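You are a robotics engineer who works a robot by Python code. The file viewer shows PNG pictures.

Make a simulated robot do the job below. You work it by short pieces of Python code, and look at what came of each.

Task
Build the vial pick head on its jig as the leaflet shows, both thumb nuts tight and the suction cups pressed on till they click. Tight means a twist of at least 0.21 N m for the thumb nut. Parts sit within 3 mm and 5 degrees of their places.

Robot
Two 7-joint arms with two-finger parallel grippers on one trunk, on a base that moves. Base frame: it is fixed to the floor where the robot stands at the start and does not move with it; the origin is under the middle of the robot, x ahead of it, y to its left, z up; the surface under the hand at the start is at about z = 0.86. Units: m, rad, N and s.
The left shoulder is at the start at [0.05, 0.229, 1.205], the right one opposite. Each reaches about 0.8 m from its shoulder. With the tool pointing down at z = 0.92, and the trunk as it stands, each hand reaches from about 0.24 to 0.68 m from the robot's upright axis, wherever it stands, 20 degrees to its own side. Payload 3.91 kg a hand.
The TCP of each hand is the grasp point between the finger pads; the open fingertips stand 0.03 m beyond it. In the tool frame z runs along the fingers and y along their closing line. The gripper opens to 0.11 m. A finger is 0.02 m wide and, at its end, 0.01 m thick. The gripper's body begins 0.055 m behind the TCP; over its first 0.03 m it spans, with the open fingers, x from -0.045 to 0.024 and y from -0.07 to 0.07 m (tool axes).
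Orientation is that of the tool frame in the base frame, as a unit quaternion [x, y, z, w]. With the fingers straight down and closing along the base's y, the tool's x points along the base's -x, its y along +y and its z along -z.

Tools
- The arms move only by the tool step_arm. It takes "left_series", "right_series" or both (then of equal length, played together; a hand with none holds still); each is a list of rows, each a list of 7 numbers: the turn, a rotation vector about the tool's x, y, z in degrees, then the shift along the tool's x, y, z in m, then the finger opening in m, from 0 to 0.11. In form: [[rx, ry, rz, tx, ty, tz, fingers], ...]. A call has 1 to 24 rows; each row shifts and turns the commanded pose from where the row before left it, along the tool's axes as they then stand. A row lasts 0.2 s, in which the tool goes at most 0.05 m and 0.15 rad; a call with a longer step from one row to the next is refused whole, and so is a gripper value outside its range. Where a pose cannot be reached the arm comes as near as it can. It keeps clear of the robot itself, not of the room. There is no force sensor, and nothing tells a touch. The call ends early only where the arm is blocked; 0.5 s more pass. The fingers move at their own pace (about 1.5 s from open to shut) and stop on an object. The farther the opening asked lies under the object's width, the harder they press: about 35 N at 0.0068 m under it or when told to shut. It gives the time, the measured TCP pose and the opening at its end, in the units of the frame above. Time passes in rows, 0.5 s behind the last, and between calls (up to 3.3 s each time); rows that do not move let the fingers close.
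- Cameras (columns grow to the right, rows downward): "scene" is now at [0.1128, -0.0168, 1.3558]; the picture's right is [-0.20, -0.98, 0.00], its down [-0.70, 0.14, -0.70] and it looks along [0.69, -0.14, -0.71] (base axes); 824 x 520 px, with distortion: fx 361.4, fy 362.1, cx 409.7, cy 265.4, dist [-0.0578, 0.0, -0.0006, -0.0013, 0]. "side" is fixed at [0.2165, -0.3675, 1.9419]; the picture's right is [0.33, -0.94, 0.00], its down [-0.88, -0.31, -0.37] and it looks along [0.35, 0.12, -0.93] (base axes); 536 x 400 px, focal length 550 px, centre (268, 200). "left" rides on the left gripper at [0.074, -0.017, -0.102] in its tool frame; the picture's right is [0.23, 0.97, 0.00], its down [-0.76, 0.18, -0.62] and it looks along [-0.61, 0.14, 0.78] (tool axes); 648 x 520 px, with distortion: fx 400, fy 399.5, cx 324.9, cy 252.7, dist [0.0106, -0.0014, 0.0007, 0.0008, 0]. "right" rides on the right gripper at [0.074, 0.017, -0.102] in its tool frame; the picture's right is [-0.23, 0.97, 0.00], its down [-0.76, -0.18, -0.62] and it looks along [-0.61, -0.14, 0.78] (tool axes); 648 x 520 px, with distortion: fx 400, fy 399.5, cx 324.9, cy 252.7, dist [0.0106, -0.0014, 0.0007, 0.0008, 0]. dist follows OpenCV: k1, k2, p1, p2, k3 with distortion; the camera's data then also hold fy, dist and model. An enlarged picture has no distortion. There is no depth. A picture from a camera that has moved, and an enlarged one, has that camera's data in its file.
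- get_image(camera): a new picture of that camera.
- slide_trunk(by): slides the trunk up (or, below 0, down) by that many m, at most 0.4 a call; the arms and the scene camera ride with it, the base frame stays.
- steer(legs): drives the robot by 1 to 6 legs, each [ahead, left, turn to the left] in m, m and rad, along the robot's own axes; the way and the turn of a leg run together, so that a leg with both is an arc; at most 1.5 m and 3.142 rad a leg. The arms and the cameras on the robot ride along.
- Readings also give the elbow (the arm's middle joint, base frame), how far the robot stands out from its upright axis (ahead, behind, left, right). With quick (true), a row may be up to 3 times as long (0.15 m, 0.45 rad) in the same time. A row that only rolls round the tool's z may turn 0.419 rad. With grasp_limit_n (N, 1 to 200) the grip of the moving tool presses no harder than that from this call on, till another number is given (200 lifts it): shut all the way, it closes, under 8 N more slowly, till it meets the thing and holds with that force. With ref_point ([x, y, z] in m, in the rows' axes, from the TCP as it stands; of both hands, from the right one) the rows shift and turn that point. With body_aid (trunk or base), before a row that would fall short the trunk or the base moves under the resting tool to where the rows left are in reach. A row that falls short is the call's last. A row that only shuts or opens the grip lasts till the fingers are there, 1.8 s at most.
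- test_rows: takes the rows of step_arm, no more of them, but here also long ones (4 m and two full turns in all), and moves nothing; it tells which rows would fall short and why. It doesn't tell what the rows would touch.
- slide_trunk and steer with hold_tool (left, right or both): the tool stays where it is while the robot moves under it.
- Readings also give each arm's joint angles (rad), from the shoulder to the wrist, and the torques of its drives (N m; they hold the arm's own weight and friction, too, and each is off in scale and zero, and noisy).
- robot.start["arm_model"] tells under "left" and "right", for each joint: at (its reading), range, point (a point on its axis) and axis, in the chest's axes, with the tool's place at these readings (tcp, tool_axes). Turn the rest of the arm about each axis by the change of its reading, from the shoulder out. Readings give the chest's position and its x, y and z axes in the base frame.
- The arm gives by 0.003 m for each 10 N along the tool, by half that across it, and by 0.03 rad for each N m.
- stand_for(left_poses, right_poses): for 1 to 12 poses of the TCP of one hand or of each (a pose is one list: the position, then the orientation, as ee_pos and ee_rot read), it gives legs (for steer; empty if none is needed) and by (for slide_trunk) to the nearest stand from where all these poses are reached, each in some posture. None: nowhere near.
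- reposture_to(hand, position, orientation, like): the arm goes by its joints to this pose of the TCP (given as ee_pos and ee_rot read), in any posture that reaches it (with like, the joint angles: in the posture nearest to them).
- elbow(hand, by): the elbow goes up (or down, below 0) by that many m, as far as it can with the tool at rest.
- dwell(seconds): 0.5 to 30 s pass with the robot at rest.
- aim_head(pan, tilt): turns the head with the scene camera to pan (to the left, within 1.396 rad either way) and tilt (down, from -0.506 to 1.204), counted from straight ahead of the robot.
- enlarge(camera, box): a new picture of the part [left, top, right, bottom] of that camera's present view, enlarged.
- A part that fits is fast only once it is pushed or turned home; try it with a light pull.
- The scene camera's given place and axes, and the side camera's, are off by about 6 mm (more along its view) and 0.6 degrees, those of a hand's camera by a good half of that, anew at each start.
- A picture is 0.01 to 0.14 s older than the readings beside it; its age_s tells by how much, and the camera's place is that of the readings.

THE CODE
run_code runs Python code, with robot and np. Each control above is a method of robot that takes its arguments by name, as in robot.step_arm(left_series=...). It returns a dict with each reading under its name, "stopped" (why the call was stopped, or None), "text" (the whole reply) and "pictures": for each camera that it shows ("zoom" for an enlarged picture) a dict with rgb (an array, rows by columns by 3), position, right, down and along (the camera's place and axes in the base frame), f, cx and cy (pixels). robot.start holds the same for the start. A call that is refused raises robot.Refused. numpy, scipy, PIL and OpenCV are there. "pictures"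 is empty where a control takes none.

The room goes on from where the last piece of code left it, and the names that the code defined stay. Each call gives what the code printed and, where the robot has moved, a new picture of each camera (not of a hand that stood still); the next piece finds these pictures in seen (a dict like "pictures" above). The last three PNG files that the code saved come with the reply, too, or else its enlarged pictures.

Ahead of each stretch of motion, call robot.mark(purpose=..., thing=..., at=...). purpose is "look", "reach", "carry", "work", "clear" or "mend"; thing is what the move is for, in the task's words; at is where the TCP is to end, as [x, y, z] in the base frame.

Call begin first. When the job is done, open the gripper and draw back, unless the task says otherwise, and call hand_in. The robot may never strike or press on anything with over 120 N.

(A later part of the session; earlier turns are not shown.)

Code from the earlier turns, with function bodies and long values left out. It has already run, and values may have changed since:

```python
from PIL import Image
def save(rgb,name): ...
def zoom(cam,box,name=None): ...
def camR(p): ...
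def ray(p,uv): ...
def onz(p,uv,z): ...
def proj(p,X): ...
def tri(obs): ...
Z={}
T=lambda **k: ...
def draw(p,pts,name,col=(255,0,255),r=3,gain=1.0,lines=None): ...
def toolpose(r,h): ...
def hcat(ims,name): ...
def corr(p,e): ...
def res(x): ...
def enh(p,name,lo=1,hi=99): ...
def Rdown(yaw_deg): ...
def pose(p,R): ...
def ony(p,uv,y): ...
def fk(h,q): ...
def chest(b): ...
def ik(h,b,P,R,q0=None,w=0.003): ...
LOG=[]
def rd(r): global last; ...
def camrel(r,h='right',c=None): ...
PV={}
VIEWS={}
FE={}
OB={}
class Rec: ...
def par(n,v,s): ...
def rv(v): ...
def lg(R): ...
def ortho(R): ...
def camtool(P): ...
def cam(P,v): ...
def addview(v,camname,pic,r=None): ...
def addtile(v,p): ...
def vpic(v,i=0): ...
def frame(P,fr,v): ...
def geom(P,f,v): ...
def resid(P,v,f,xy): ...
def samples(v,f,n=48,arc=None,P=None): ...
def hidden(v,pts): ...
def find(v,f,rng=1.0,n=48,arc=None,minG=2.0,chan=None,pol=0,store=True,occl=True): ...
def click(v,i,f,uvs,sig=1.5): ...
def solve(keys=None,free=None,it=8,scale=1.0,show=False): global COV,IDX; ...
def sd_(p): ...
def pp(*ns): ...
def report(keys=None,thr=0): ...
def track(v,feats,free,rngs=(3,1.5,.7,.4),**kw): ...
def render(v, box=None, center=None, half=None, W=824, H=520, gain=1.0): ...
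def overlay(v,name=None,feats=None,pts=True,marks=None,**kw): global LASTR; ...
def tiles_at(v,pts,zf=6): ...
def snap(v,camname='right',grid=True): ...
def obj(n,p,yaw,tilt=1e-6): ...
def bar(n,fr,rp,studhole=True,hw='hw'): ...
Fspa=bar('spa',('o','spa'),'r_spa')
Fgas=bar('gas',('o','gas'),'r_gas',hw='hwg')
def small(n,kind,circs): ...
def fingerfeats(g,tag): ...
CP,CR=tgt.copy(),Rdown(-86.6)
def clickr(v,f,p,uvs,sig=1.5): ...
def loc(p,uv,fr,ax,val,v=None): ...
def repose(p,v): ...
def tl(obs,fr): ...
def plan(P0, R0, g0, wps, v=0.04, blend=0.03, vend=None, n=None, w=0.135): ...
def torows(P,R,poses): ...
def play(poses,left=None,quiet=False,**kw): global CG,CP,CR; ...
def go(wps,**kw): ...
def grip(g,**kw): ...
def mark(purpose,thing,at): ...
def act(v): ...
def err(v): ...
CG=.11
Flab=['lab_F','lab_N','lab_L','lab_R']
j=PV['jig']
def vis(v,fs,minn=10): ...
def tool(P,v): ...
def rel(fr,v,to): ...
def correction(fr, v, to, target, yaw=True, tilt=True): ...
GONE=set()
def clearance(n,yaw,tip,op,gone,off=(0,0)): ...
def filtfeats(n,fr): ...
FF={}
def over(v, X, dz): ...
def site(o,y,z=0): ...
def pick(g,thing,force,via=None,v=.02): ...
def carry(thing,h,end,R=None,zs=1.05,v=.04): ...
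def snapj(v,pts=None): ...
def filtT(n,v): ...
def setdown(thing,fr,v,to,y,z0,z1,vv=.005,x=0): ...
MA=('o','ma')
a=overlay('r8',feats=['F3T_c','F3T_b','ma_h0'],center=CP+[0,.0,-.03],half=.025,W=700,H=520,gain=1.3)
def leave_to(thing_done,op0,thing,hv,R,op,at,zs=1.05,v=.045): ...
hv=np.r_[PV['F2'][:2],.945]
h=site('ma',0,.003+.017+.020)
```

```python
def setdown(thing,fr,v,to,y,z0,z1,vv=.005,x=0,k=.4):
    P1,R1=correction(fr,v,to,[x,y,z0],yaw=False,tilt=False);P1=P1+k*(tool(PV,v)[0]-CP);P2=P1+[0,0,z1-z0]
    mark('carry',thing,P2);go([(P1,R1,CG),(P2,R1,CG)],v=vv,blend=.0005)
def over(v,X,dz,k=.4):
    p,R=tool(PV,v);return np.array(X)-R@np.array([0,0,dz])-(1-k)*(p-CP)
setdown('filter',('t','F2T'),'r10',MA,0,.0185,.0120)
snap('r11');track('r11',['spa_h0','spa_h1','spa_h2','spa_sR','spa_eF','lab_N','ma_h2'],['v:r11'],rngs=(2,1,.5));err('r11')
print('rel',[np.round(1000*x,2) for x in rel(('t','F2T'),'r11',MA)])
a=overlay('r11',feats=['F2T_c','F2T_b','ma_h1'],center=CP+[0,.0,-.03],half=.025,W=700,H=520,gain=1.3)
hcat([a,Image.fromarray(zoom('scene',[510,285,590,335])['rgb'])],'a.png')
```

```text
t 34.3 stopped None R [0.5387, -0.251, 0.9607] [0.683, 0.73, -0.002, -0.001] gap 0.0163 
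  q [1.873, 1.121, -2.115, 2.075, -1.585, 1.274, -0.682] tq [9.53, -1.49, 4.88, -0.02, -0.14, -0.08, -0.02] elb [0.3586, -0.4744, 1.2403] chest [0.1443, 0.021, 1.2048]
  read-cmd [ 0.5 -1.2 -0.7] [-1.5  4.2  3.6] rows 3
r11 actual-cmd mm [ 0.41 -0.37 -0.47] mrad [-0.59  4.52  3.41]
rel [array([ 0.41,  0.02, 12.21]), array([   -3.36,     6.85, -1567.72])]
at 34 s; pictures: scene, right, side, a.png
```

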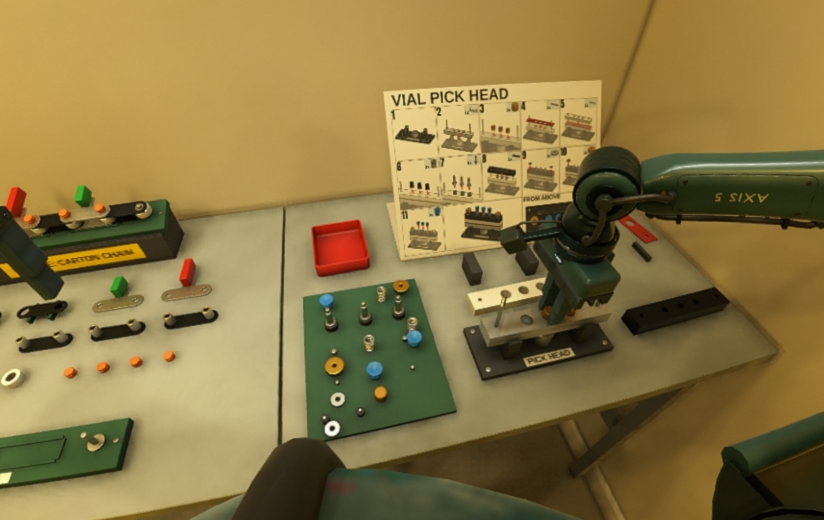

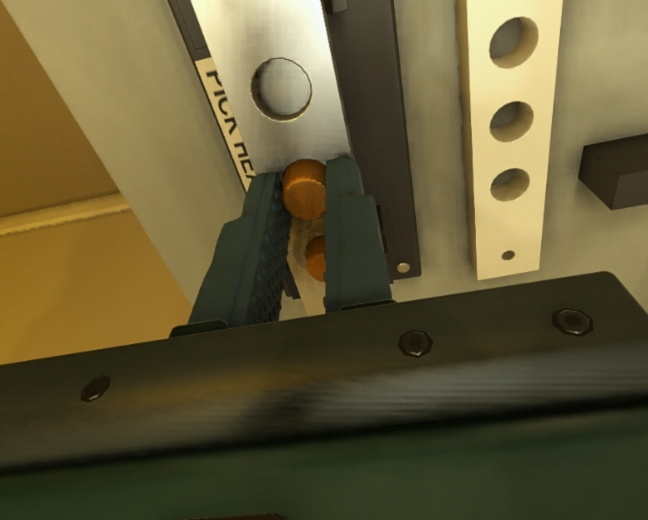

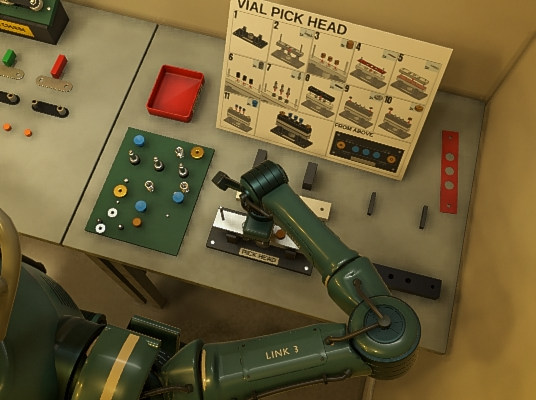

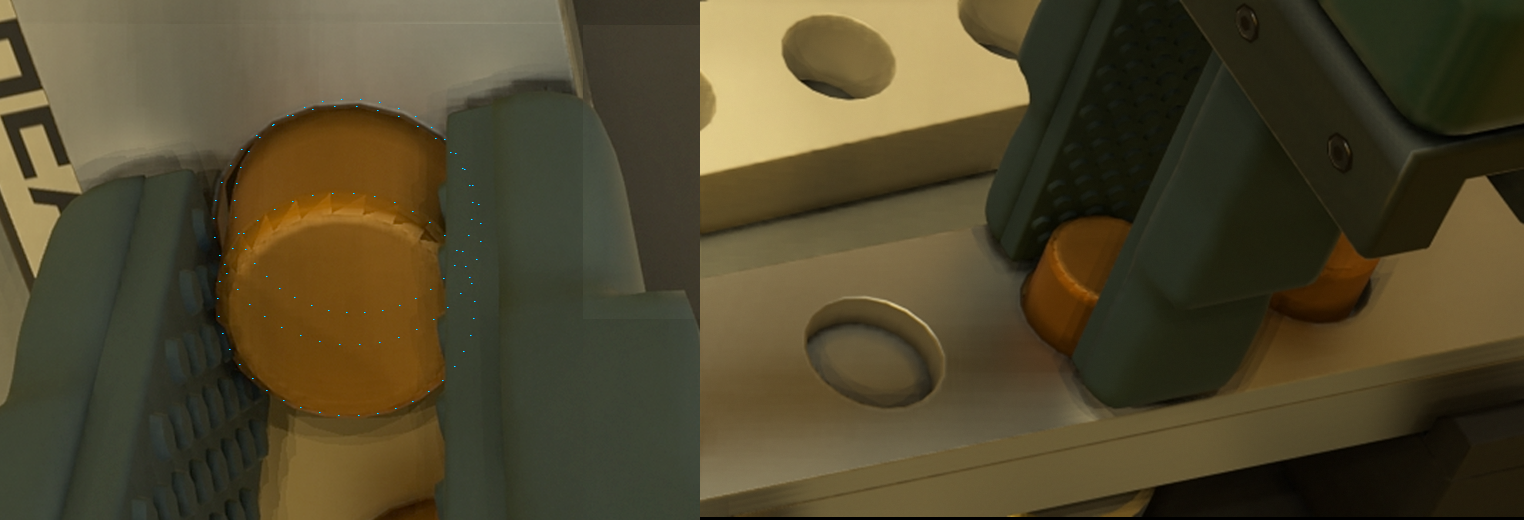

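```python
GONE|={'filt2','filt3'}
print([(y,round(1000*clearance('filt1',y,.007,.028,GONE)[0])) for y in range(0,-45,-5)])
hv=np.r_[PV['F1'][:2],.945]
leave_to('filter',.028,'filter',hv,Rdown(-18),.028,np.r_[hv[:2],.904])
snap('r12');track('r12',{**FF['F1'],'cup1':{},'cup2':{},'cup3':{}},['v:r12'],rngs=(2,1,.5));err('r12');report([k for k in OB if k[0]=='r12'])
overlay('r12','a.png',box=0)
```

```text
[(0, 2), (-5, 4), (-10, 7), (-15, 9), (-20, 8), (-25, 7), (-30, 5), (-35, 3), (-40, 1)]
t 38.4 stopped None R [0.4834, 0.0054, 0.9442] [0.157, 0.988, 0.001, 0.0] gap 0.0287 
  q [1.728, 0.309, -1.976, 2.016, -1.588, 1.185, -1.112] tq [12.71, 1.19, 5.05, -0.07, -0.06, 0.06, 0.04] elb [0.504, -0.2723, 1.2466] chest [0.1452, 0.0215, 1.2086]
  read-cmd [ 0.1 -0.2 -0.8] [ 2.  -0.3 -1. ] rows 15
r12 actual-cmd mm [-0.13 -0.12 -1.42] mrad [ 2.26 -1.21 -1.54]
r12/F1_c n48 0.6 in100%; r12/F1_b n18 0.2 in100%; r12/F1_s n24 0.5 in100%; r12/cup1 n16 0.2 in100%;
at 38 s; pictures: scene, right, side, a.png
```

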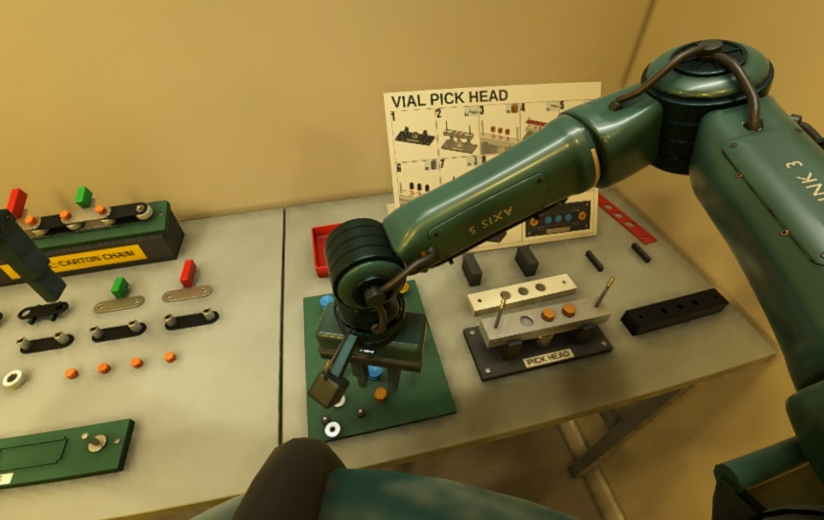

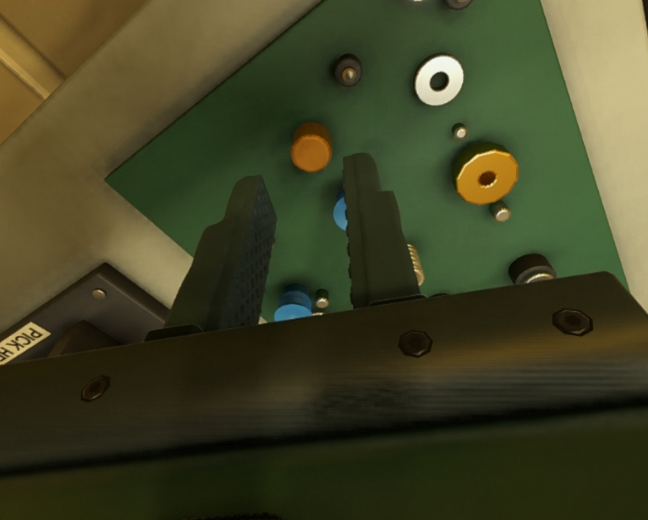

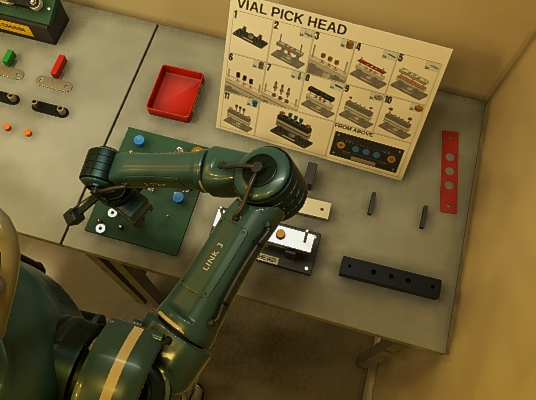

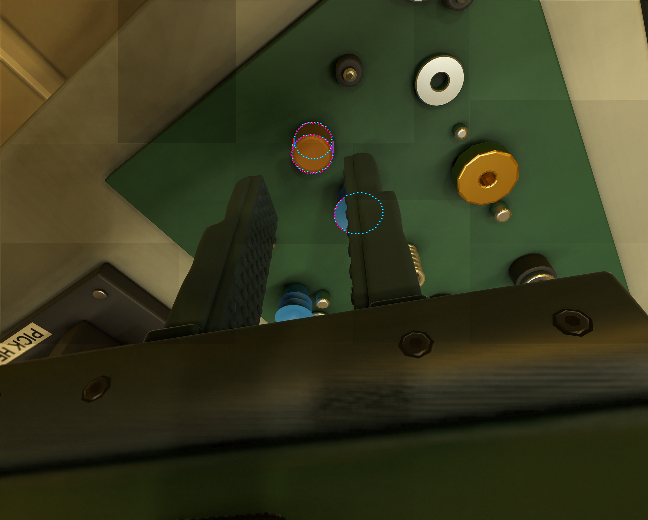

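```python
for f in('washer1i','washer1o'):find('r12',f,1)
pick(over('r12',PV['F1'][:3],.020),'filter',15)
assert .014<last['right_finger_gap']<.019
h=site('ma',.034,.0035+.017+.020)
carry('filter',h,h-[0,0,.008])
snapj('13')
track('r13',{'spa_h0':{},'spa_h1':{},'spa_h2':{},'spa_sR':{},'spa_eF':{},'spa_eR':{},'ma_eF':dict(arc=(.75,.95)),'lab_L':{'arc':(.6,.95)}},['v:r13'],rngs=(2,1,.5));err('r13')
ks=filtT('F1T','13');report([k for k in OB if k[0]=='r13']);pp('F1T')
print('rel',[np.round(1000*x,2) for x in rel(('t','F1T'),'r13',MA)])
hcat([overlay('r13',center=CP+[0,.0,-.03],half=.025,W=700,H=700,gain=1.3),overlay('s13',center=CP-[0,0,.03],half=.025,W=700,H=700,gain=1.4)],'a.png')
```

```text
t 40.7 stopped None R [0.4829, 0.0031, 0.9044] [0.157, 0.988, 0.0, 0.0] gap 0.0162 
  q [1.648, 0.286, -2.033, 1.974, -1.681, 1.138, -1.096] tq [12.37, 0.8, 4.68, 0.17, -0.1, 0.01, -0.01] elb [0.5062, -0.2652, 1.2235] chest [0.1451, 0.0216, 1.2086]
  read-cmd [-0.5 -2.5 -0.5] [ 0.  0. -1.] rows 1
t 44.3 stopped None R [0.5357, -0.2147, 0.9693] [0.685, 0.729, -0.001, 0.001] gap 0.0162 
  q [1.885, 1.023, -2.107, 2.101, -1.562, 1.264, -0.565] tq [9.86, -1.84, 4.87, -0.62, -0.15, -0.07, -0.05] elb [0.3814, -0.4566, 1.2467] chest [0.1455, 0.0215, 1.2056]
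  read-cmd [-0.2  0.2  0. ] [-2.8 -0.1 -0.6] rows 16
r13 actual-cmd mm [ 0.26 -0.   -0.48] mrad [ 0.06 -0.2   0.06]
r13/spa_h0 n48 0.4 in100%; r13/spa_h1 n48 0.4 in100%; r13/spa_h2 n48 0.4 in95%; r13/spa_eF n36 0.6 in100%; r13/ma_eF n9 0.1 in100%; r13/lab_L n16 0.4 in81%; r13/F1T_c n22 2.0 in45%; r13/F1T_b n21 0.4 in100%; 
F1T [  0.08   0.04 -20.3   -1.53   0.56   0.  ] +- [0.05 0.03 0.07 2.72 2.81 0.  ]
rel [array([ 0.3 , 33.9 , 19.71]), array([   -0.56,     1.52, -1571.07])]
at 44 s; pictures: scene, right, side, a.png
```

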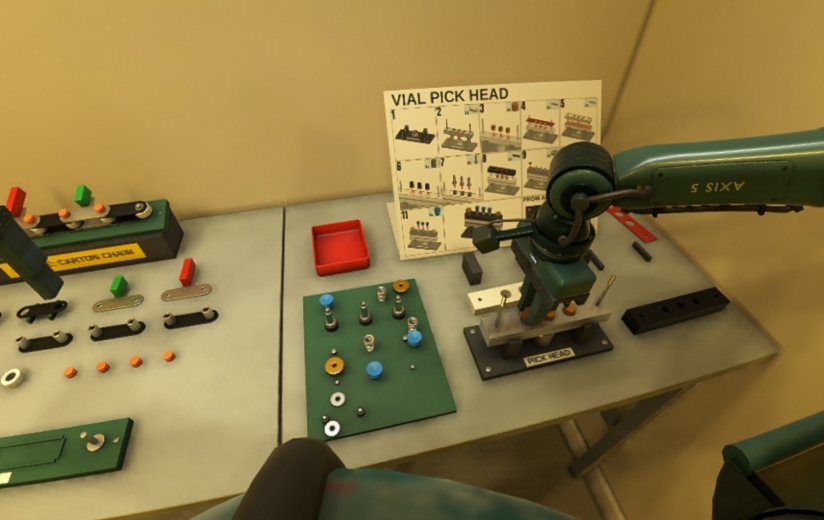

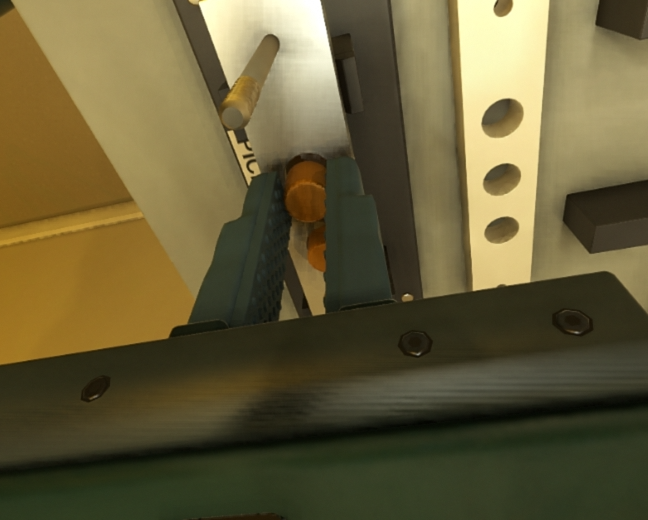

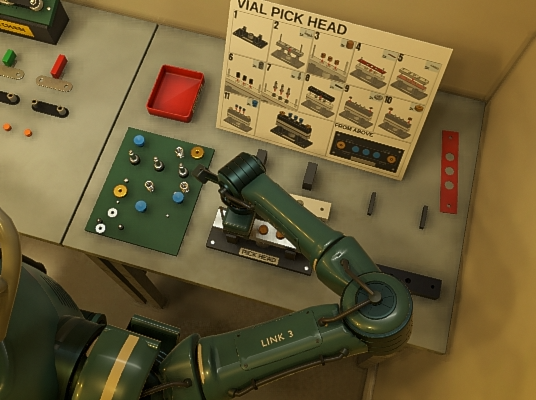

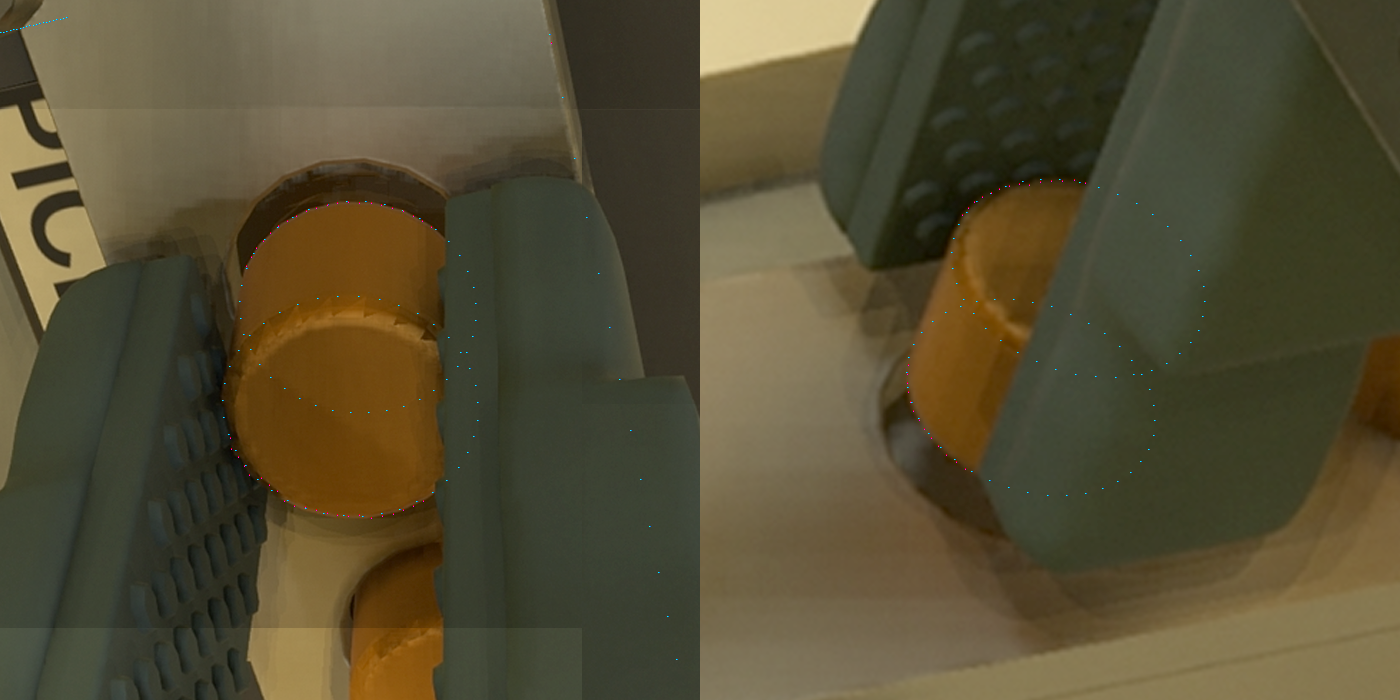

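```python
setdown('filter',('t','F1T'),'r13',MA,.034,.019,.0120,x=-.0002)
snap('r14');track('r14',['spa_h0','spa_h1','spa_h2','spa_eF','spa_eN'],['v:r14'],rngs=(2,1,.5));err('r14')
print('rel',[np.round(1000*x,2) for x in rel(('t','F1T'),'r14',MA)])
a=overlay('r14',feats=['F1T_c','F1T_b','ma_h2'],center=CP+[0,.0,-.03],half=.025,W=700,H=520,gain=1.3)
hcat([a,Image.fromarray(zoom('scene',[490,285,570,335])['rgb'])],'a.png')
pst=render('r14',center=site('ma',.082,.045),half=.02,W=900,H=900,gain=1.3);Image.fromarray(pst['rgb']).save('b.png')
GONE|={'filt1'}
print(PV['gas'],np.degrees(PV['gas'][5]))
qn=np.array(last['right_joint angles'])
for b in[(.16,-.087,20),(.165,-.10,20),(.15,-.10,25),(.17,-.12,15)]:
    for y in(11.3,-168.7):
        for gx in(0,-.02,-.035):
            P=site('gas',gx,0)+[0,.012,.028];q0=qn.copy();q0[3]=1.;q0[6]=-.57-np.radians(y+86.4-b[2])-.4
            q,e,el=ik('right',b,P,Rdown(y),q0);print(b,y,gx,np.round(P,3),np.round(q,2),round(e,4),np.round(el,3))
```

```text
t 45.1 stopped None R [0.5366, -0.2143, 0.9616] [0.685, 0.729, 0.0, 0.0] gap 0.0162 
  q [1.868, 1.021, -2.112, 2.101, -1.581, 1.246, -0.559] tq [9.94, -1.67, 4.81, -0.66, -0.08, -0.02, -0.05] elb [0.3828, -0.4555, 1.2476] chest [0.1455, 0.0214, 1.2056]
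  read-cmd [1.1 0.5 0.3] [ 0.   0.  -0.6] rows 3
r14 actual-cmd mm [-0.32 -0.11 -0.53] mrad [ 1.56  0.03 -0.1 ]
rel [array([-0.69, 33.96, 11.76]), array([    0.51,     2.81, -1571.22])]
[ 0.8216 -0.5731  0.8631  0.      0.     -1.3757] -78.8212972958927
(0.16, -0.087, 20) 11.3 0 [ 0.822 -0.561  0.891] [ 1.46  1.26 -1.87  1.09 -1.57  1.13 -2.99] 0.082 [ 0.489 -0.519  1.187]
(0.16, -0.087, 20) 11.3 -0.02 [ 0.802 -0.565  0.891] [ 1.49  1.31 -1.9   1.15 -1.57  1.13 -2.99] 0.0759 [ 0.478 -0.528  1.191]
(0.16, -0.087, 20) 11.3 -0.035 [ 0.787 -0.568  0.891] [ 1.52  1.34 -1.94  1.19 -1.57  1.13 -2.99] 0.0718 [ 0.469 -0.535  1.193]
(0.16, -0.087, 20) -168.7 0 [ 0.822 -0.561  0.891] [ 1.3   0.88 -1.78  0.16 -1.19  1.33 -0.59] 0.0038 [ 0.554 -0.429  1.144]
(0.16, -0.087, 20) -168.7 -0.02 [ 0.802 -0.565  0.891] [ 1.38  1.06 -1.9   0.51 -1.17  1.25 -0.45] 0.0003 [ 0.528 -0.476  1.167]
(0.16, -0.087, 20) -168.7 -0.035 [ 0.787 -0.568  0.891] [ 1.44  1.15 -1.97  0.67 -1.18  1.21 -0.39] 0.0002 [ 0.512 -0.496  1.179]
(0.165, -0.1, 20) 11.3 0 [ 0.822 -0.561  0.891] [ 1.45  1.26 -1.84  1.1  -1.57  1.15 -2.99] 0.0736 [ 0.494 -0.532  1.186]
(0.165, -0.1, 20) 11.3 -0.02 [ 0.802 -0.565  0.891] [ 1.47  1.31 -1.87  1.16 -1.57  1.15 -2.99] 0.0675 [ 0.483 -0.541  1.189]
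(0.165, -0.1, 20) 11.3 -0.035 [ 0.787 -0.568  0.891] [ 1.49  1.35 -1.9   1.21 -1.57  1.14 -2.99] 0.0634 [ 0.474 -0.548  1.192]
(0.165, -0.1, 20) -168.7 0 [ 0.822 -0.561  0.891] [ 1.36  0.98 -1.86  0.41 -1.18  1.28 -0.46] 0.0004 [ 0.546 -0.468  1.16 ]
(0.165, -0.1, 20) -168.7 -0.02 [ 0.802 -0.565  0.891] [ 1.44  1.12 -1.96  0.66 -1.19  1.22 -0.36] 0.0002 [ 0.524 -0.501  1.177]
(0.165, -0.1, 20) -168.7 -0.035 [ 0.787 -0.568  0.891] [ 1.49  1.19 -2.01  0.79 -1.21  1.19 -0.31] 0.0001 [ 0.51  -0.517  1.186]
(0.15, -0.1, 25) 11.3 0 [ 0.822 -0.561  0.891] [ 1.43  1.36 -1.84  1.11 -1.57  1.13 -2.99] 0.0785 [ 0.493 -0.523  1.188]
(0.15, -0.1, 25) 11.3 -0.02 [ 0.802 -0.565  0.891] [ 1.46  1.41 -1.87  1.17 -1.57  1.13 -2.99] 0.0726 [ 0.481 -0.532  1.192]
(0.15, -0.1, 25) 11.3 -0.035 [ 0.787 -0.568  0.891] [ 1.5   1.45 -1.93  1.21 -1.57  1.13 -2.99] 0.0686 [ 0.472 -0.539  1.194]
(0.15, -0.1, 25) -168.7 0 [ 0.822 -0.561  0.891] [ 1.3   1.04 -1.83  0.32 -1.15  1.29 -0.52] 0.0006 [ 0.551 -0.45   1.155]
(0.15, -0.1, 25) -168.7 -0.02 [ 0.802 -0.565  0.891] [ 1.41  1.19 -1.96  0.61 -1.15  1.22 -0.41] 0.0002 [ 0.527 -0.487  1.176]
(0.15, -0.1, 25) -168.7 -0.035 [ 0.787 -0.568  0.891] [ 1.48  1.27 -2.03  0.75 -1.17  1.19 -0.36] 0.0002 [ 0.513 -0.504  1.186]
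(0.17, -0.12, 15) 11.3 0 [ 0.822 -0.561  0.891] [ 1.44  1.11 -1.8   1.06 -1.57  1.18 -2.99] 0.0649 [ 0.495 -0.549  1.18 ]
(0.17, -0.12, 15) 11.3 -0.02 [ 0.802 -0.565  0.891] [ 1.44  1.16 -1.82  1.12 -1.57  1.18 -2.99] 0.0581 [ 0.484 -0.559  1.183]
(0.17, -0.12, 15) 11.3 -0.035 [ 0.787 -0.568  0.891] [ 1.45  1.2  -1.83  1.17 -1.57  1.18 -2.99] 0.0534 [ 0.475 -0.567  1.185]
(0.17, -0.12, 15) -168.7 0 [ 0.822 -0.561  0.891] [ 1.39  0.86 -1.87  0.44 -1.22  1.28 -0.39] 0.0003 [ 0.541 -0.487  1.16 ]
(0.17, -0.12, 15) -168.7 -0.02 [ 0.802 -0.565  0.891] [ 1.45  0.99 -1.94  0.68 -1.23  1.23 -0.29] 0.0001 [ 0.52  -0.52   1.176]
(0.17, -0.12, 15) -168.7 -0.035 [ 0.787 -0.568  0.891] [ 1.49  1.06 -1.99  0.81 -1.25  1.2  -0.24] 0.0001 [ 0.506 -0.537  1.184]
at 45 s; pictures: scene, right, side, a.png, b.png
```

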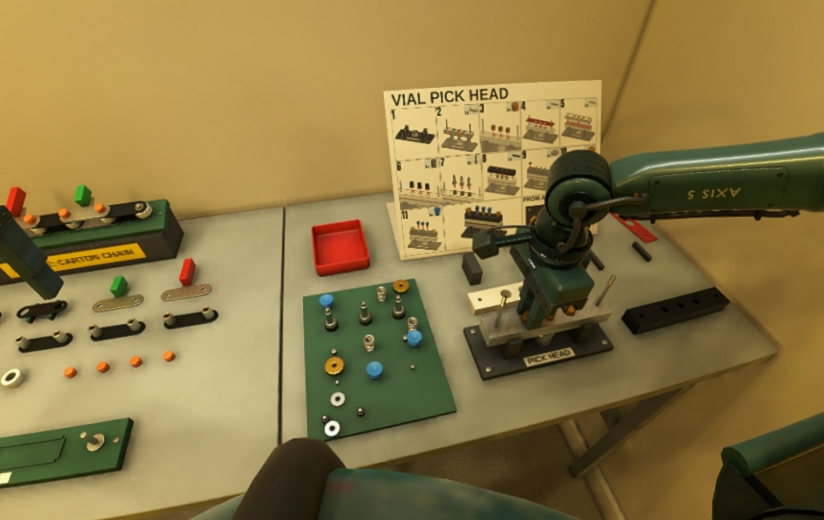

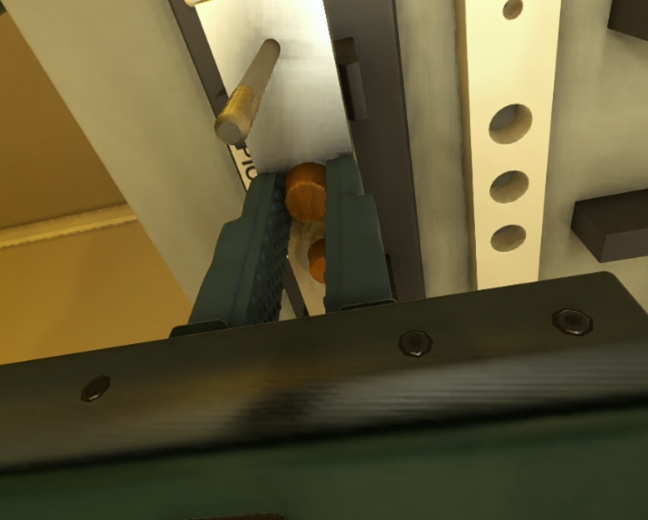

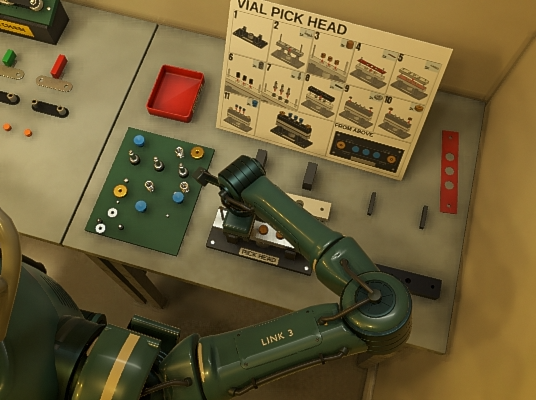

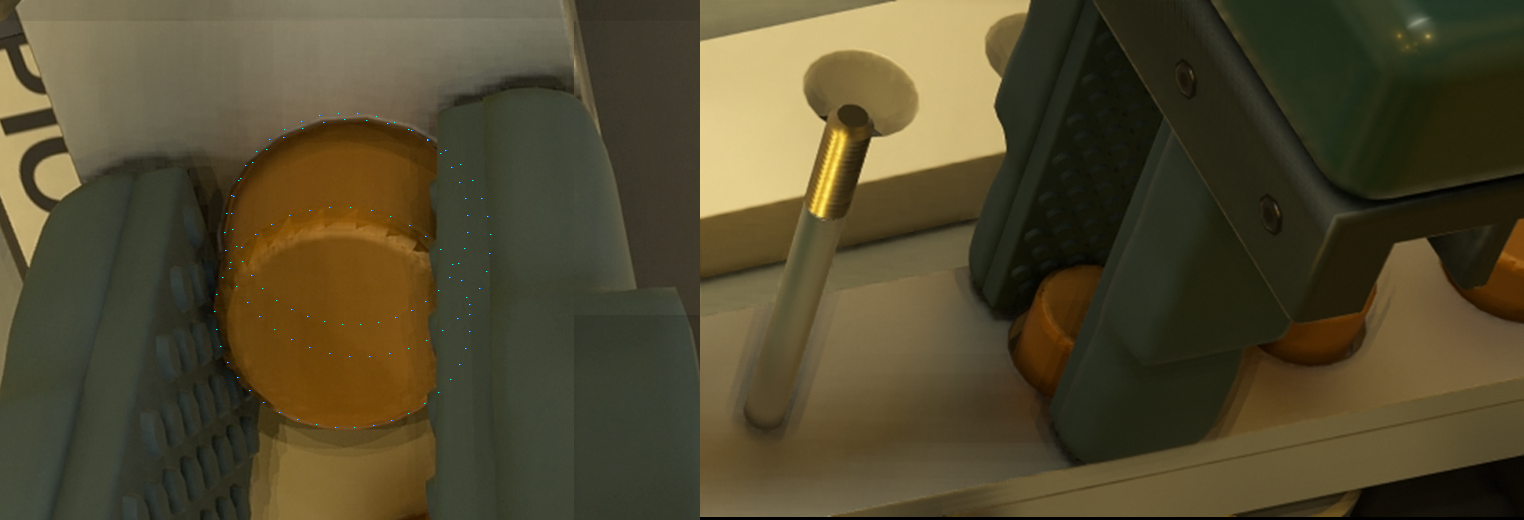

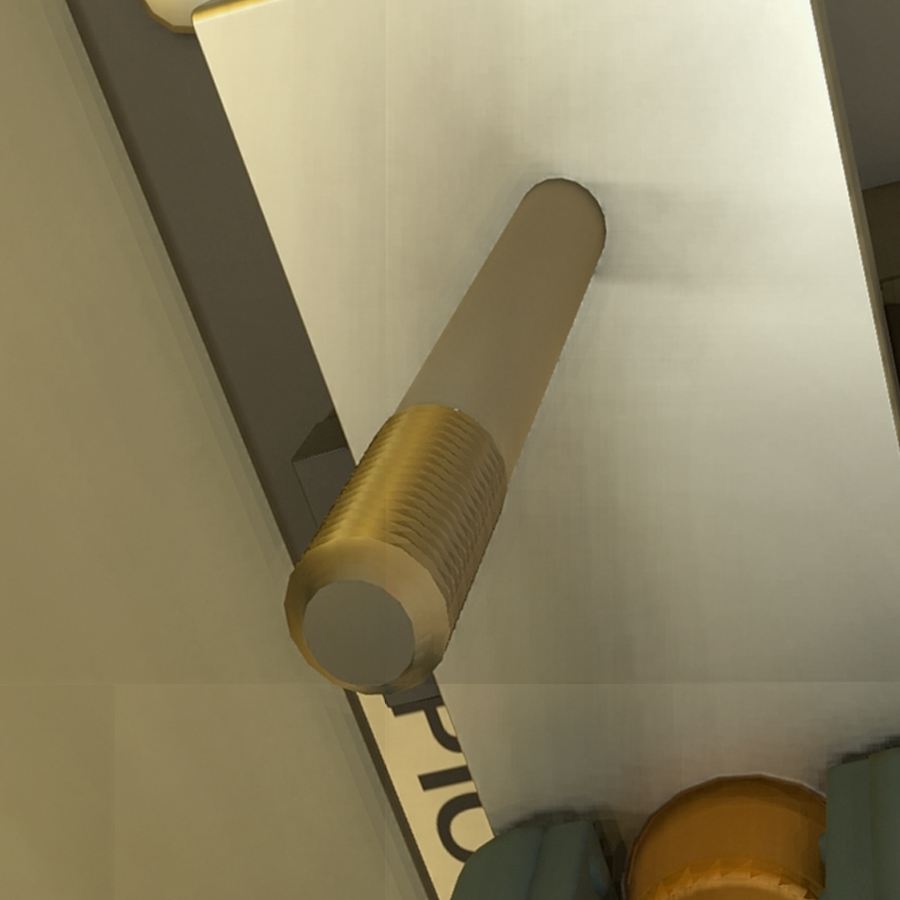

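```python
mark('clear','filter',np.r_[CP[:2],1.06]);grip(.028,quiet=True)
go([(np.r_[CP[:2],CP[2]+.025],CR,.028),(np.r_[CP[:2],1.06],CR,.05)],blend=.005)
def basepose():
    rs=LOG[-1];c=np.array(rs['chest position']);ax=np.array(rs['chest axes']);return np.array([c[0],c[1],np.arctan2(ax[0][1],ax[0][0])])
def leg(b0,b1):
    th=b1[2]-b0[2];d=rv([0,0,-b0[2]-th/2])[:2,:2]@(np.array(b1[:2])-b0[:2])*((th/2)/np.sin(th/2) if abs(th)>1e-6 else 1);return [float(d[0]),float(d[1]),float(th)]
def drive(b1):
    global CP,CR
    b0=np.mean([np.r_[r['chest position'][:2],np.arctan2(r['chest axes'][0][1],r['chest axes'][0][0])] for r in LOG[-2:]],0);L=leg(b0,b1);print('leg',L)
    r=rd(robot.steer(legs=[L]));print(r['robot x, y, heading'],r['stands out']);bn=basepose();D=rv([0,0,bn[2]-b0[2]])
    CP=D@(CP-np.r_[b0[:2],0])+np.r_[bn[:2],0];CR=D@CR;p,R=toolpose(r,'right');print('read-cmd',np.round(1000*(p-CP),1),np.round(1000*lg(R@CR.T),1))
BB=basepose();print(BB)
mark('reach','gasket',[.80,-.558,.891])
drive([.167,-.098,np.radians(22)])
```

```text
t 47.4 stopped None R [0.5352, -0.2149, 1.06] [0.685, 0.729, 0.0, 0.001] gap 0.0503 
  q [2.075, 1.049, -2.002, 2.108, -1.354, 1.459, -0.606] tq [9.72, -3.17, 5.18, -1.73, -0.03, 0.01, -0.03] elb [0.3618, -0.4609, 1.2797] chest [0.1443, 0.0206, 1.2034]
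  read-cmd [-0.3 -0.1  0. ] [-1.4 -1.5 -0.6] rows 5
[0.1443 0.0206 0.0342]
leg [-0.0030487227808149446, -0.12162489044579904, 0.34976525166740924]
t 49.3 stopped None R [0.614, -0.1846, 1.0602] [0.547, 0.837, 0.001, 0.0] gap 0.0503 
  q [2.075, 1.047, -2.002, 2.108, -1.354, 1.459, -0.606] tq [9.74, -1.8, 4.8, -1.23, -0.14, 0.0, -0.04] elb [0.537, -0.4739, 1.278] chest [0.1666, -0.0978, 1.203]
[0.1665, -0.0996, 0.389] [0.439, 0.295, 0.576, 0.556]
read-cmd [-0.6 -0.2  0.2] [ 1.7 -1.1 -1.9]
at 49 s; pictures: scene, right, left, side
```

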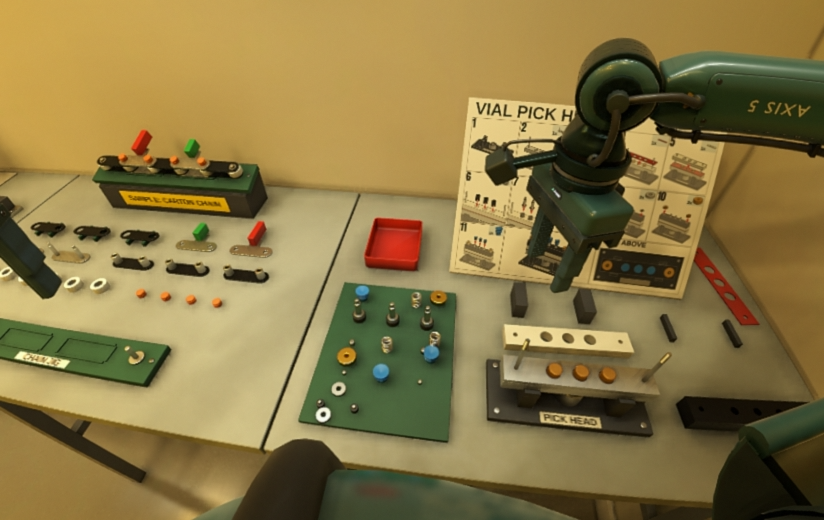

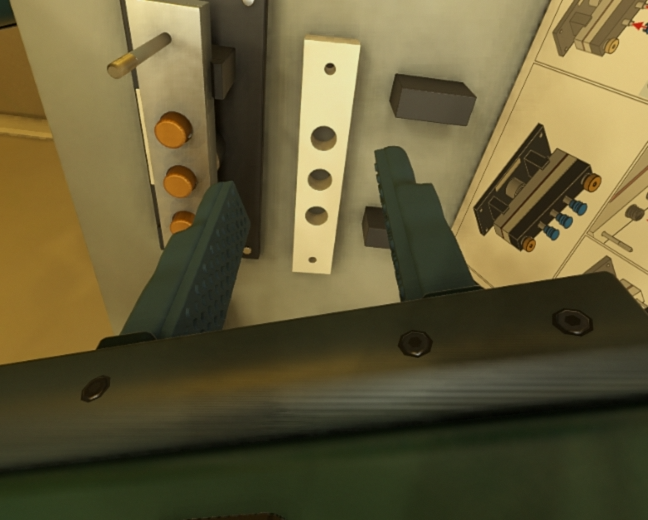

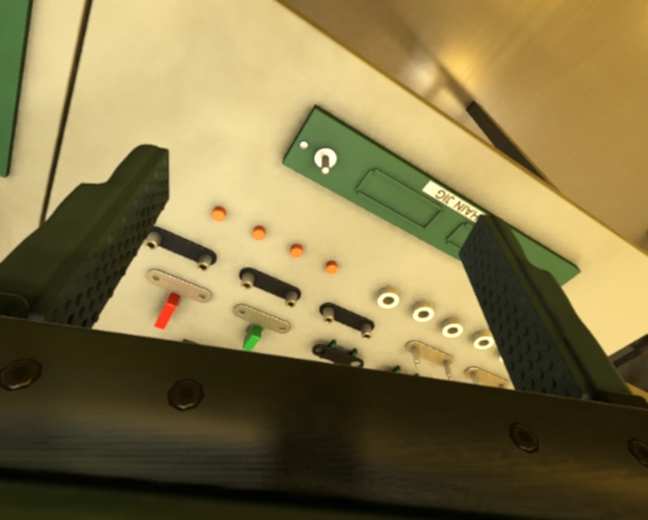

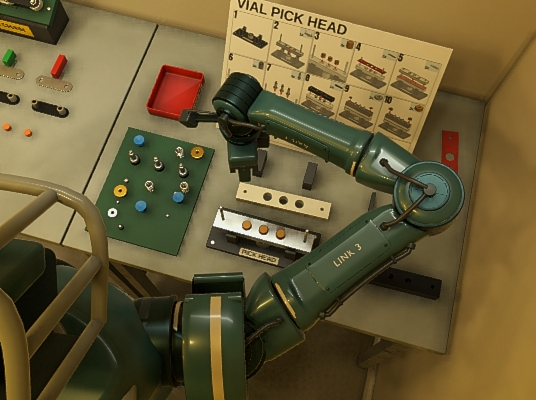

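```python
snap('r15');snap('s15','scene');VIEWS['s15']['toolview']='r15'
tiles_at('s15',[j[:3]+[-.03,.085,-.02],j[:3]+[-.03,-.06,-.02],j[:3]+[0,.07,.06],j[:3]+[0,-.08,.06],j[:3]+[0,0,.04],PV['spa'][:3],site('gas',-.05),site('gas',.05),[.7,-.55,.87]])
track('s15',['js0','js1','js3','spa_h0','spa_h1','spa_h2','spa_sR']+Flab,['v:s15'],rngs=(2.5,1.5,.7,.5))
track('r15',Fspa,['v:r15'],rngs=(2,1,.5))
par('tipg',[.002,.066],[.0003,.001])
for i,s in((-1,'R'),(1,'L')):FE['ma_tip'+s]=('circle',MA,lambda P,i=i:(0,i*.082,P['tipg'][1],P['tipg'][0]))
for rg in(1,.5,.3):
    for v in('r13','r14'):
        find(v,'ma_tipL',rg*.6);find(v,'ma_stL',rg*.6)
    find('r15','ma_stL',rg);find('s15','ma_stL',rg);find('s15','ma_stR',rg)
    for f in Fgas:
        if f!='gas_eR':find('s15',f,rg*1.5)
    solve(scale=4*rg,it=4)
solve();report(thr=1.5);pp('mount','mount_scene','ma','jig','spa','gas','tipg','studg','hwg','r_gas');err('r15')
overlay('s15','a.png',center=site('gas',-.04),half=.13,W=1200,H=900,gain=1.3);overlay('r14','b.png',center=site('ma',.082,.045),half=.02,W=700,H=700,gain=1.3)
BA=(0.1666,-0.0978,22.0,1.203)
RG=Rdown(np.degrees(PV['gas'][5])-90);gp=site('gas',-.02)+RG@np.array([0,-.02,0]);print(gp)
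wps=[(np.array([.74,-.33,1.07]),Rdown(-110),.07),(np.array([.775,-.52,1.06]),Rdown(-160),.086),(np.r_[gp[:2],1.02],RG,.086),(np.r_[gp[:2],.96],RG,.086)]
poses=plan(CP,CR,CG,wps,blend=[.08,.04,.03]);q=np.array(last['right_joint angles'])
for p,R,g in poses:
    q,e,el=ik('right',BA,p,R,q);print(np.round(p,3),np.round(q,2),round(e,4),np.round(el,3),'cam',np.round(p+R@[.1,.0175,-.1],3))
print(robot.test_rows(right_series=torows(CP,CR,poses+[(np.r_[gp[:2],.89],RG,.086)]))['text'])
```

```text
r3/spa_h0 n4 2.1 in50%; r4/manT_h2 n48 1.5 in60%; r5/manT5_h1 n48 1.8 in52%; r7/ma_h2 n8 1.5 in87%; r7/F3T_c n22 1.9 in63%; r10/F2T_c n23 1.9 in60%; r13/ma_tipL n48 1.5 in56%; 
mount [ 6.13  0.85  2.01  3.41 -1.67 -4.53] +- [0.12 0.29 0.41 0.48 0.69 0.64]
mount_scene [ 5.23  0.76  5.2  -1.86 -0.59 -3.4 ] +- [0.42 0.49 0.47 0.82 0.93 0.9 ]
ma [ 538.09 -248.94  928.74    0.      0.     63.52] +- [0.14 0.21 0.47 0.   0.   0.87]
jig [ 537.83 -249.46  900.09    0.      0.     62.52] +- [0.14 0.21 0.47 0.   0.   0.81]
spa [ 630.27 -259.64  877.65    0.      0.     97.94] +- [0.14 0.23 0.47 0.   0.   0.81]
gas [  821.64  -573.3    862.95     0.       0.   -1375.91] +- [0.39 0.39 0.53 0.   0.   1.13]
tipg [ 2.07 66.48] +- [0.01 0.18]
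studg [ 2.78 66.  ] +- [0.01 4.  ]
hwg [17.89 98.07] +- [0.09 0.18]
r_gas [9.79 3.65] +- [0.04 0.05]
r15 actual-cmd mm [-0.75  0.28 -0.42] mrad [ 0.38 -3.29 -0.21]
[ 0.7981 -0.5575  0.863 ]
[ 0.623 -0.195  1.061] [ 2.08  1.07 -2.01  2.09 -1.36  1.47 -0.6 ] 0.0 [ 0.534 -0.481  1.276] cam [ 0.604 -0.095  1.161]
[ 0.643 -0.217  1.062] [ 2.09  1.13 -2.02  2.03 -1.37  1.5  -0.58] 0.0 [ 0.525 -0.493  1.27 ] cam [ 0.636 -0.116  1.162]
[ 0.665 -0.243  1.064] [ 2.1   1.17 -2.04  1.96 -1.38  1.52 -0.56] 0.0 [ 0.517 -0.504  1.264] cam [ 0.671 -0.141  1.164]
[ 0.687 -0.268  1.066] [ 2.11  1.21 -2.05  1.88 -1.39  1.54 -0.54] 0.0 [ 0.51  -0.512  1.26 ] cam [ 0.707 -0.169  1.166]
[ 0.708 -0.294  1.067] [ 2.11  1.23 -2.06  1.79 -1.4   1.56 -0.51] 0.0 [ 0.506 -0.517  1.257] cam [ 0.741 -0.198  1.167]
[ 0.725 -0.32   1.068] [ 2.11  1.25 -2.06  1.71 -1.41  1.58 -0.48] 0.0 [ 0.502 -0.521  1.254] cam [ 0.771 -0.229  1.168]
[ 0.739 -0.347  1.068] [ 2.12  1.28 -2.07  1.63 -1.42  1.59 -0.44] 0.0 [ 0.497 -0.526  1.25 ] cam [ 0.796 -0.263  1.168]
[ 0.748 -0.376  1.068] [ 2.12  1.31 -2.08  1.57 -1.43  1.6  -0.4 ] 0.0 [ 0.491 -0.532  1.246] cam [ 0.816 -0.3    1.168]
[ 0.754 -0.404  1.066] [ 2.13  1.34 -2.08  1.51 -1.45  1.61 -0.35] 0.0 [ 0.484 -0.537  1.242] cam [ 0.831 -0.339  1.166]
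[ 0.759 -0.433  1.065] [ 2.13  1.36 -2.09  1.44 -1.47  1.62 -0.31] 0.0 [ 0.479 -0.542  1.238] cam [ 0.844 -0.378  1.165]
[ 0.764 -0.462  1.063] [ 2.14  1.38 -2.09  1.37 -1.48  1.62 -0.27] 0.0 [ 0.476 -0.545  1.235] cam [ 0.856 -0.419  1.163]
[ 0.77  -0.491  1.061] [ 2.13  1.39 -2.1   1.28 -1.48  1.62 -0.23] 0.0 [ 0.474 -0.546  1.234] cam [ 0.867 -0.461  1.161]
[ 0.778 -0.521  1.053] [ 2.1   1.37 -2.11  1.15 -1.47  1.6  -0.21] 0.0 [ 0.478 -0.543  1.234] cam [ 0.878 -0.504  1.153]
[ 0.792 -0.547  1.029] [ 2.01  1.32 -2.13  0.99 -1.41  1.51 -0.22] 0.0 [ 0.492 -0.533  1.232] cam [ 0.893 -0.541  1.129]
[ 0.798 -0.558  0.992] [ 1.88  1.29 -2.15  0.9  -1.33  1.41 -0.24] 0.0 [ 0.502 -0.525  1.224] cam [ 0.9   -0.555  1.092]
[ 0.798 -0.558  0.968] [ 1.82  1.28 -2.15  0.89 -1.29  1.35 -0.25] 0.0 [ 0.506 -0.523  1.218] cam [ 0.9   -0.555  1.068]
[ 0.798 -0.558  0.96 ] [ 1.79  1.27 -2.16  0.89 -1.28  1.33 -0.25] 0.0 [ 0.507 -0.522  1.216] cam [ 0.9   -0.555  1.06 ]
every row is in reach
at 49 s; pictures: scene, side, a.png, b.png
```

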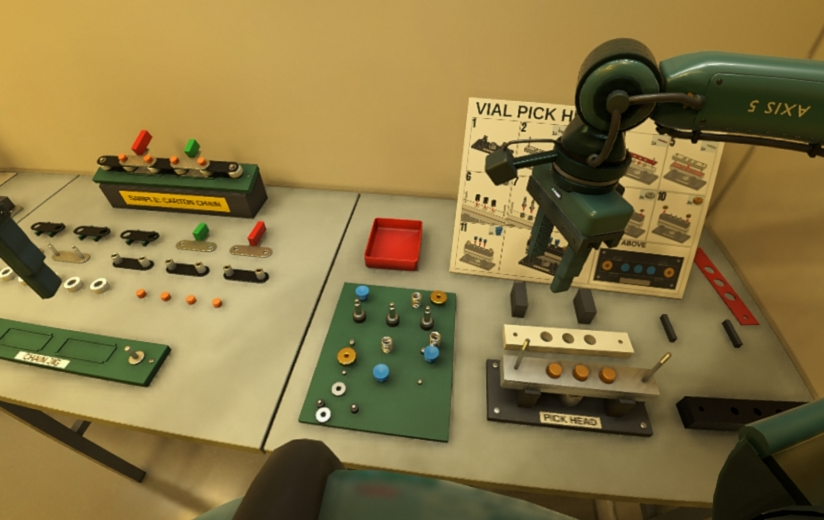

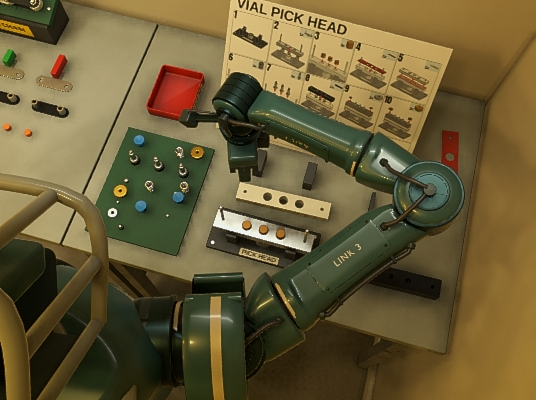

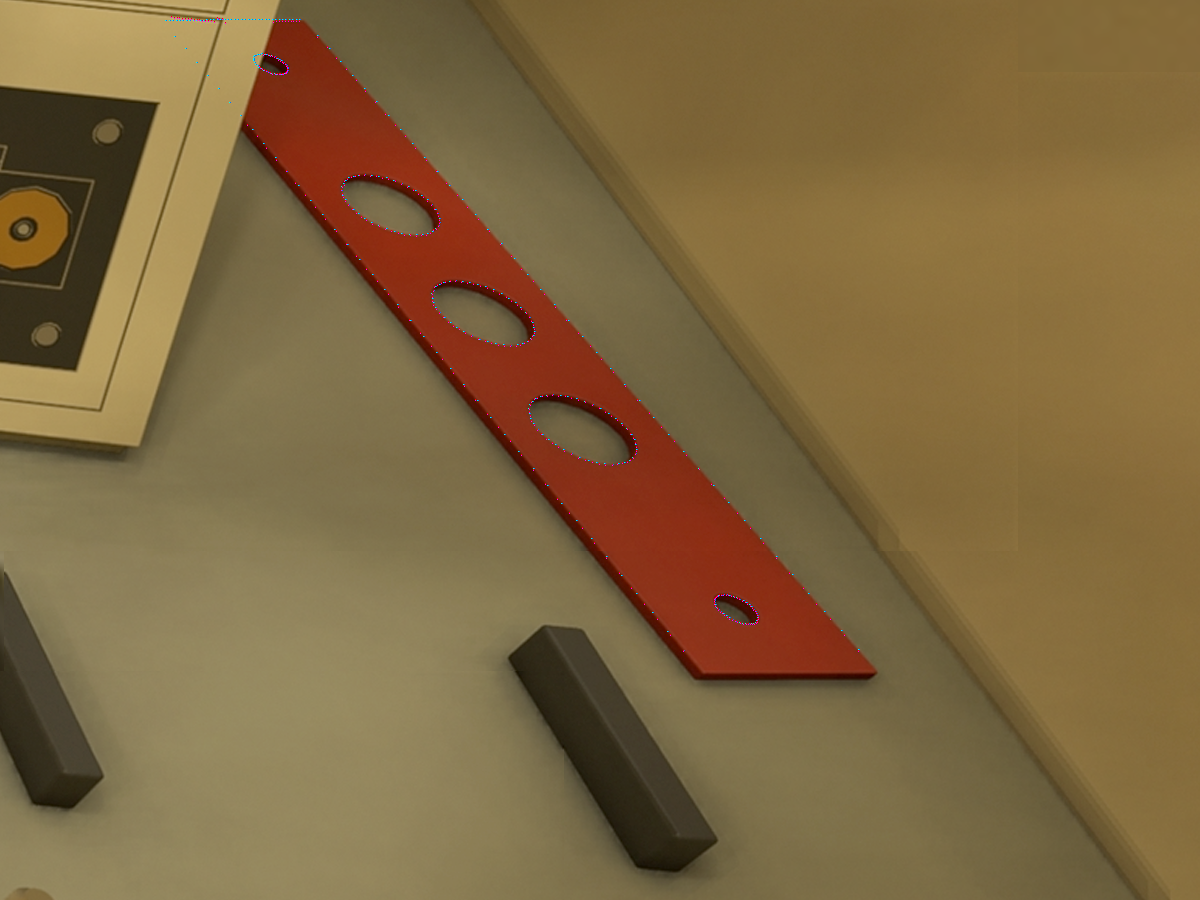

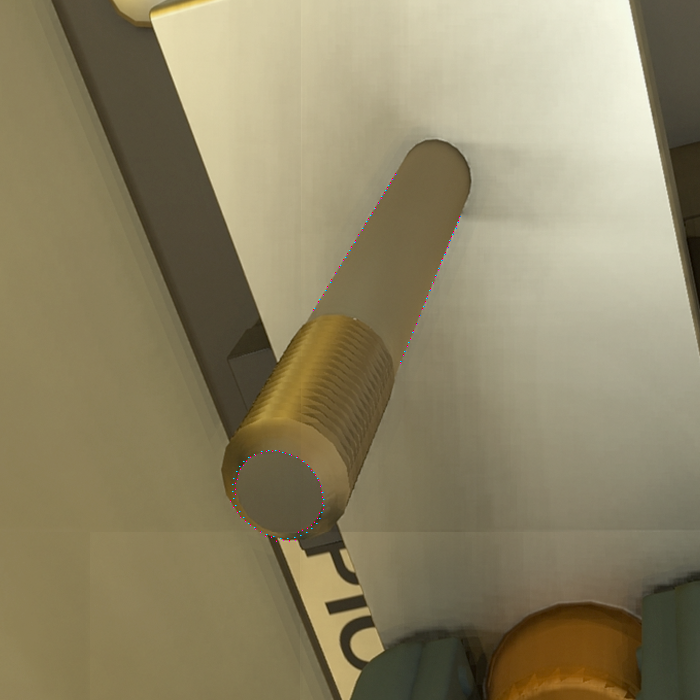

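```python
pg=render('s15',center=site('gas',-.04),half=.13,W=1200,H=900)
ZT=PV['spa'][2]-.017
print('rest',onz(pg,(510,657),ZT),onz(pg,(640,866),ZT),onz(pg,(680,870),ZT),onz(pg,(585,628),ZT+.01),onz(pg,(716,840),ZT+.01))
print('gasket corners',onz(pg,(697,674),ZT+.002),onz(pg,(876,673),ZT+.002),'bottom',loc(pg,(697,679),('o','gas'),1,-.098))
print('table edge',onz(pg,(466,0),ZT),onz(pg,(800,465),ZT),onz(pg,(1140,899),ZT),'leaflet',onz(pg,(137,446),ZT+.003))
pcn=repose(zoom('scene',[720,0,824,130]),'s15');enh(pcn,'a.png')
pcd=repose(Z['sd_c'],'d0');pcs=render('s2',box=0);enh(pcs,'b.png')
```

```text
rest [ 0.7211 -0.5402  0.8606] [ 0.6723 -0.5435  0.8606] [ 0.6728 -0.5507  0.8606] [ 0.7228 -0.5487  0.8706] [ 0.6733 -0.5508  0.8706]
gasket corners [ 0.722  -0.5738  0.8626] [ 0.7292 -0.6096  0.8626] bottom [-17.77 -98.    -1.91]
table edge [ 0.9403 -0.6176  0.8606] [ 0.7885 -0.6242  0.8606] [ 0.6827 -0.6341  0.8606] leaflet [ 0.7636 -0.4821  0.8636]
at 49 s; pictures: a.png, b.png
```

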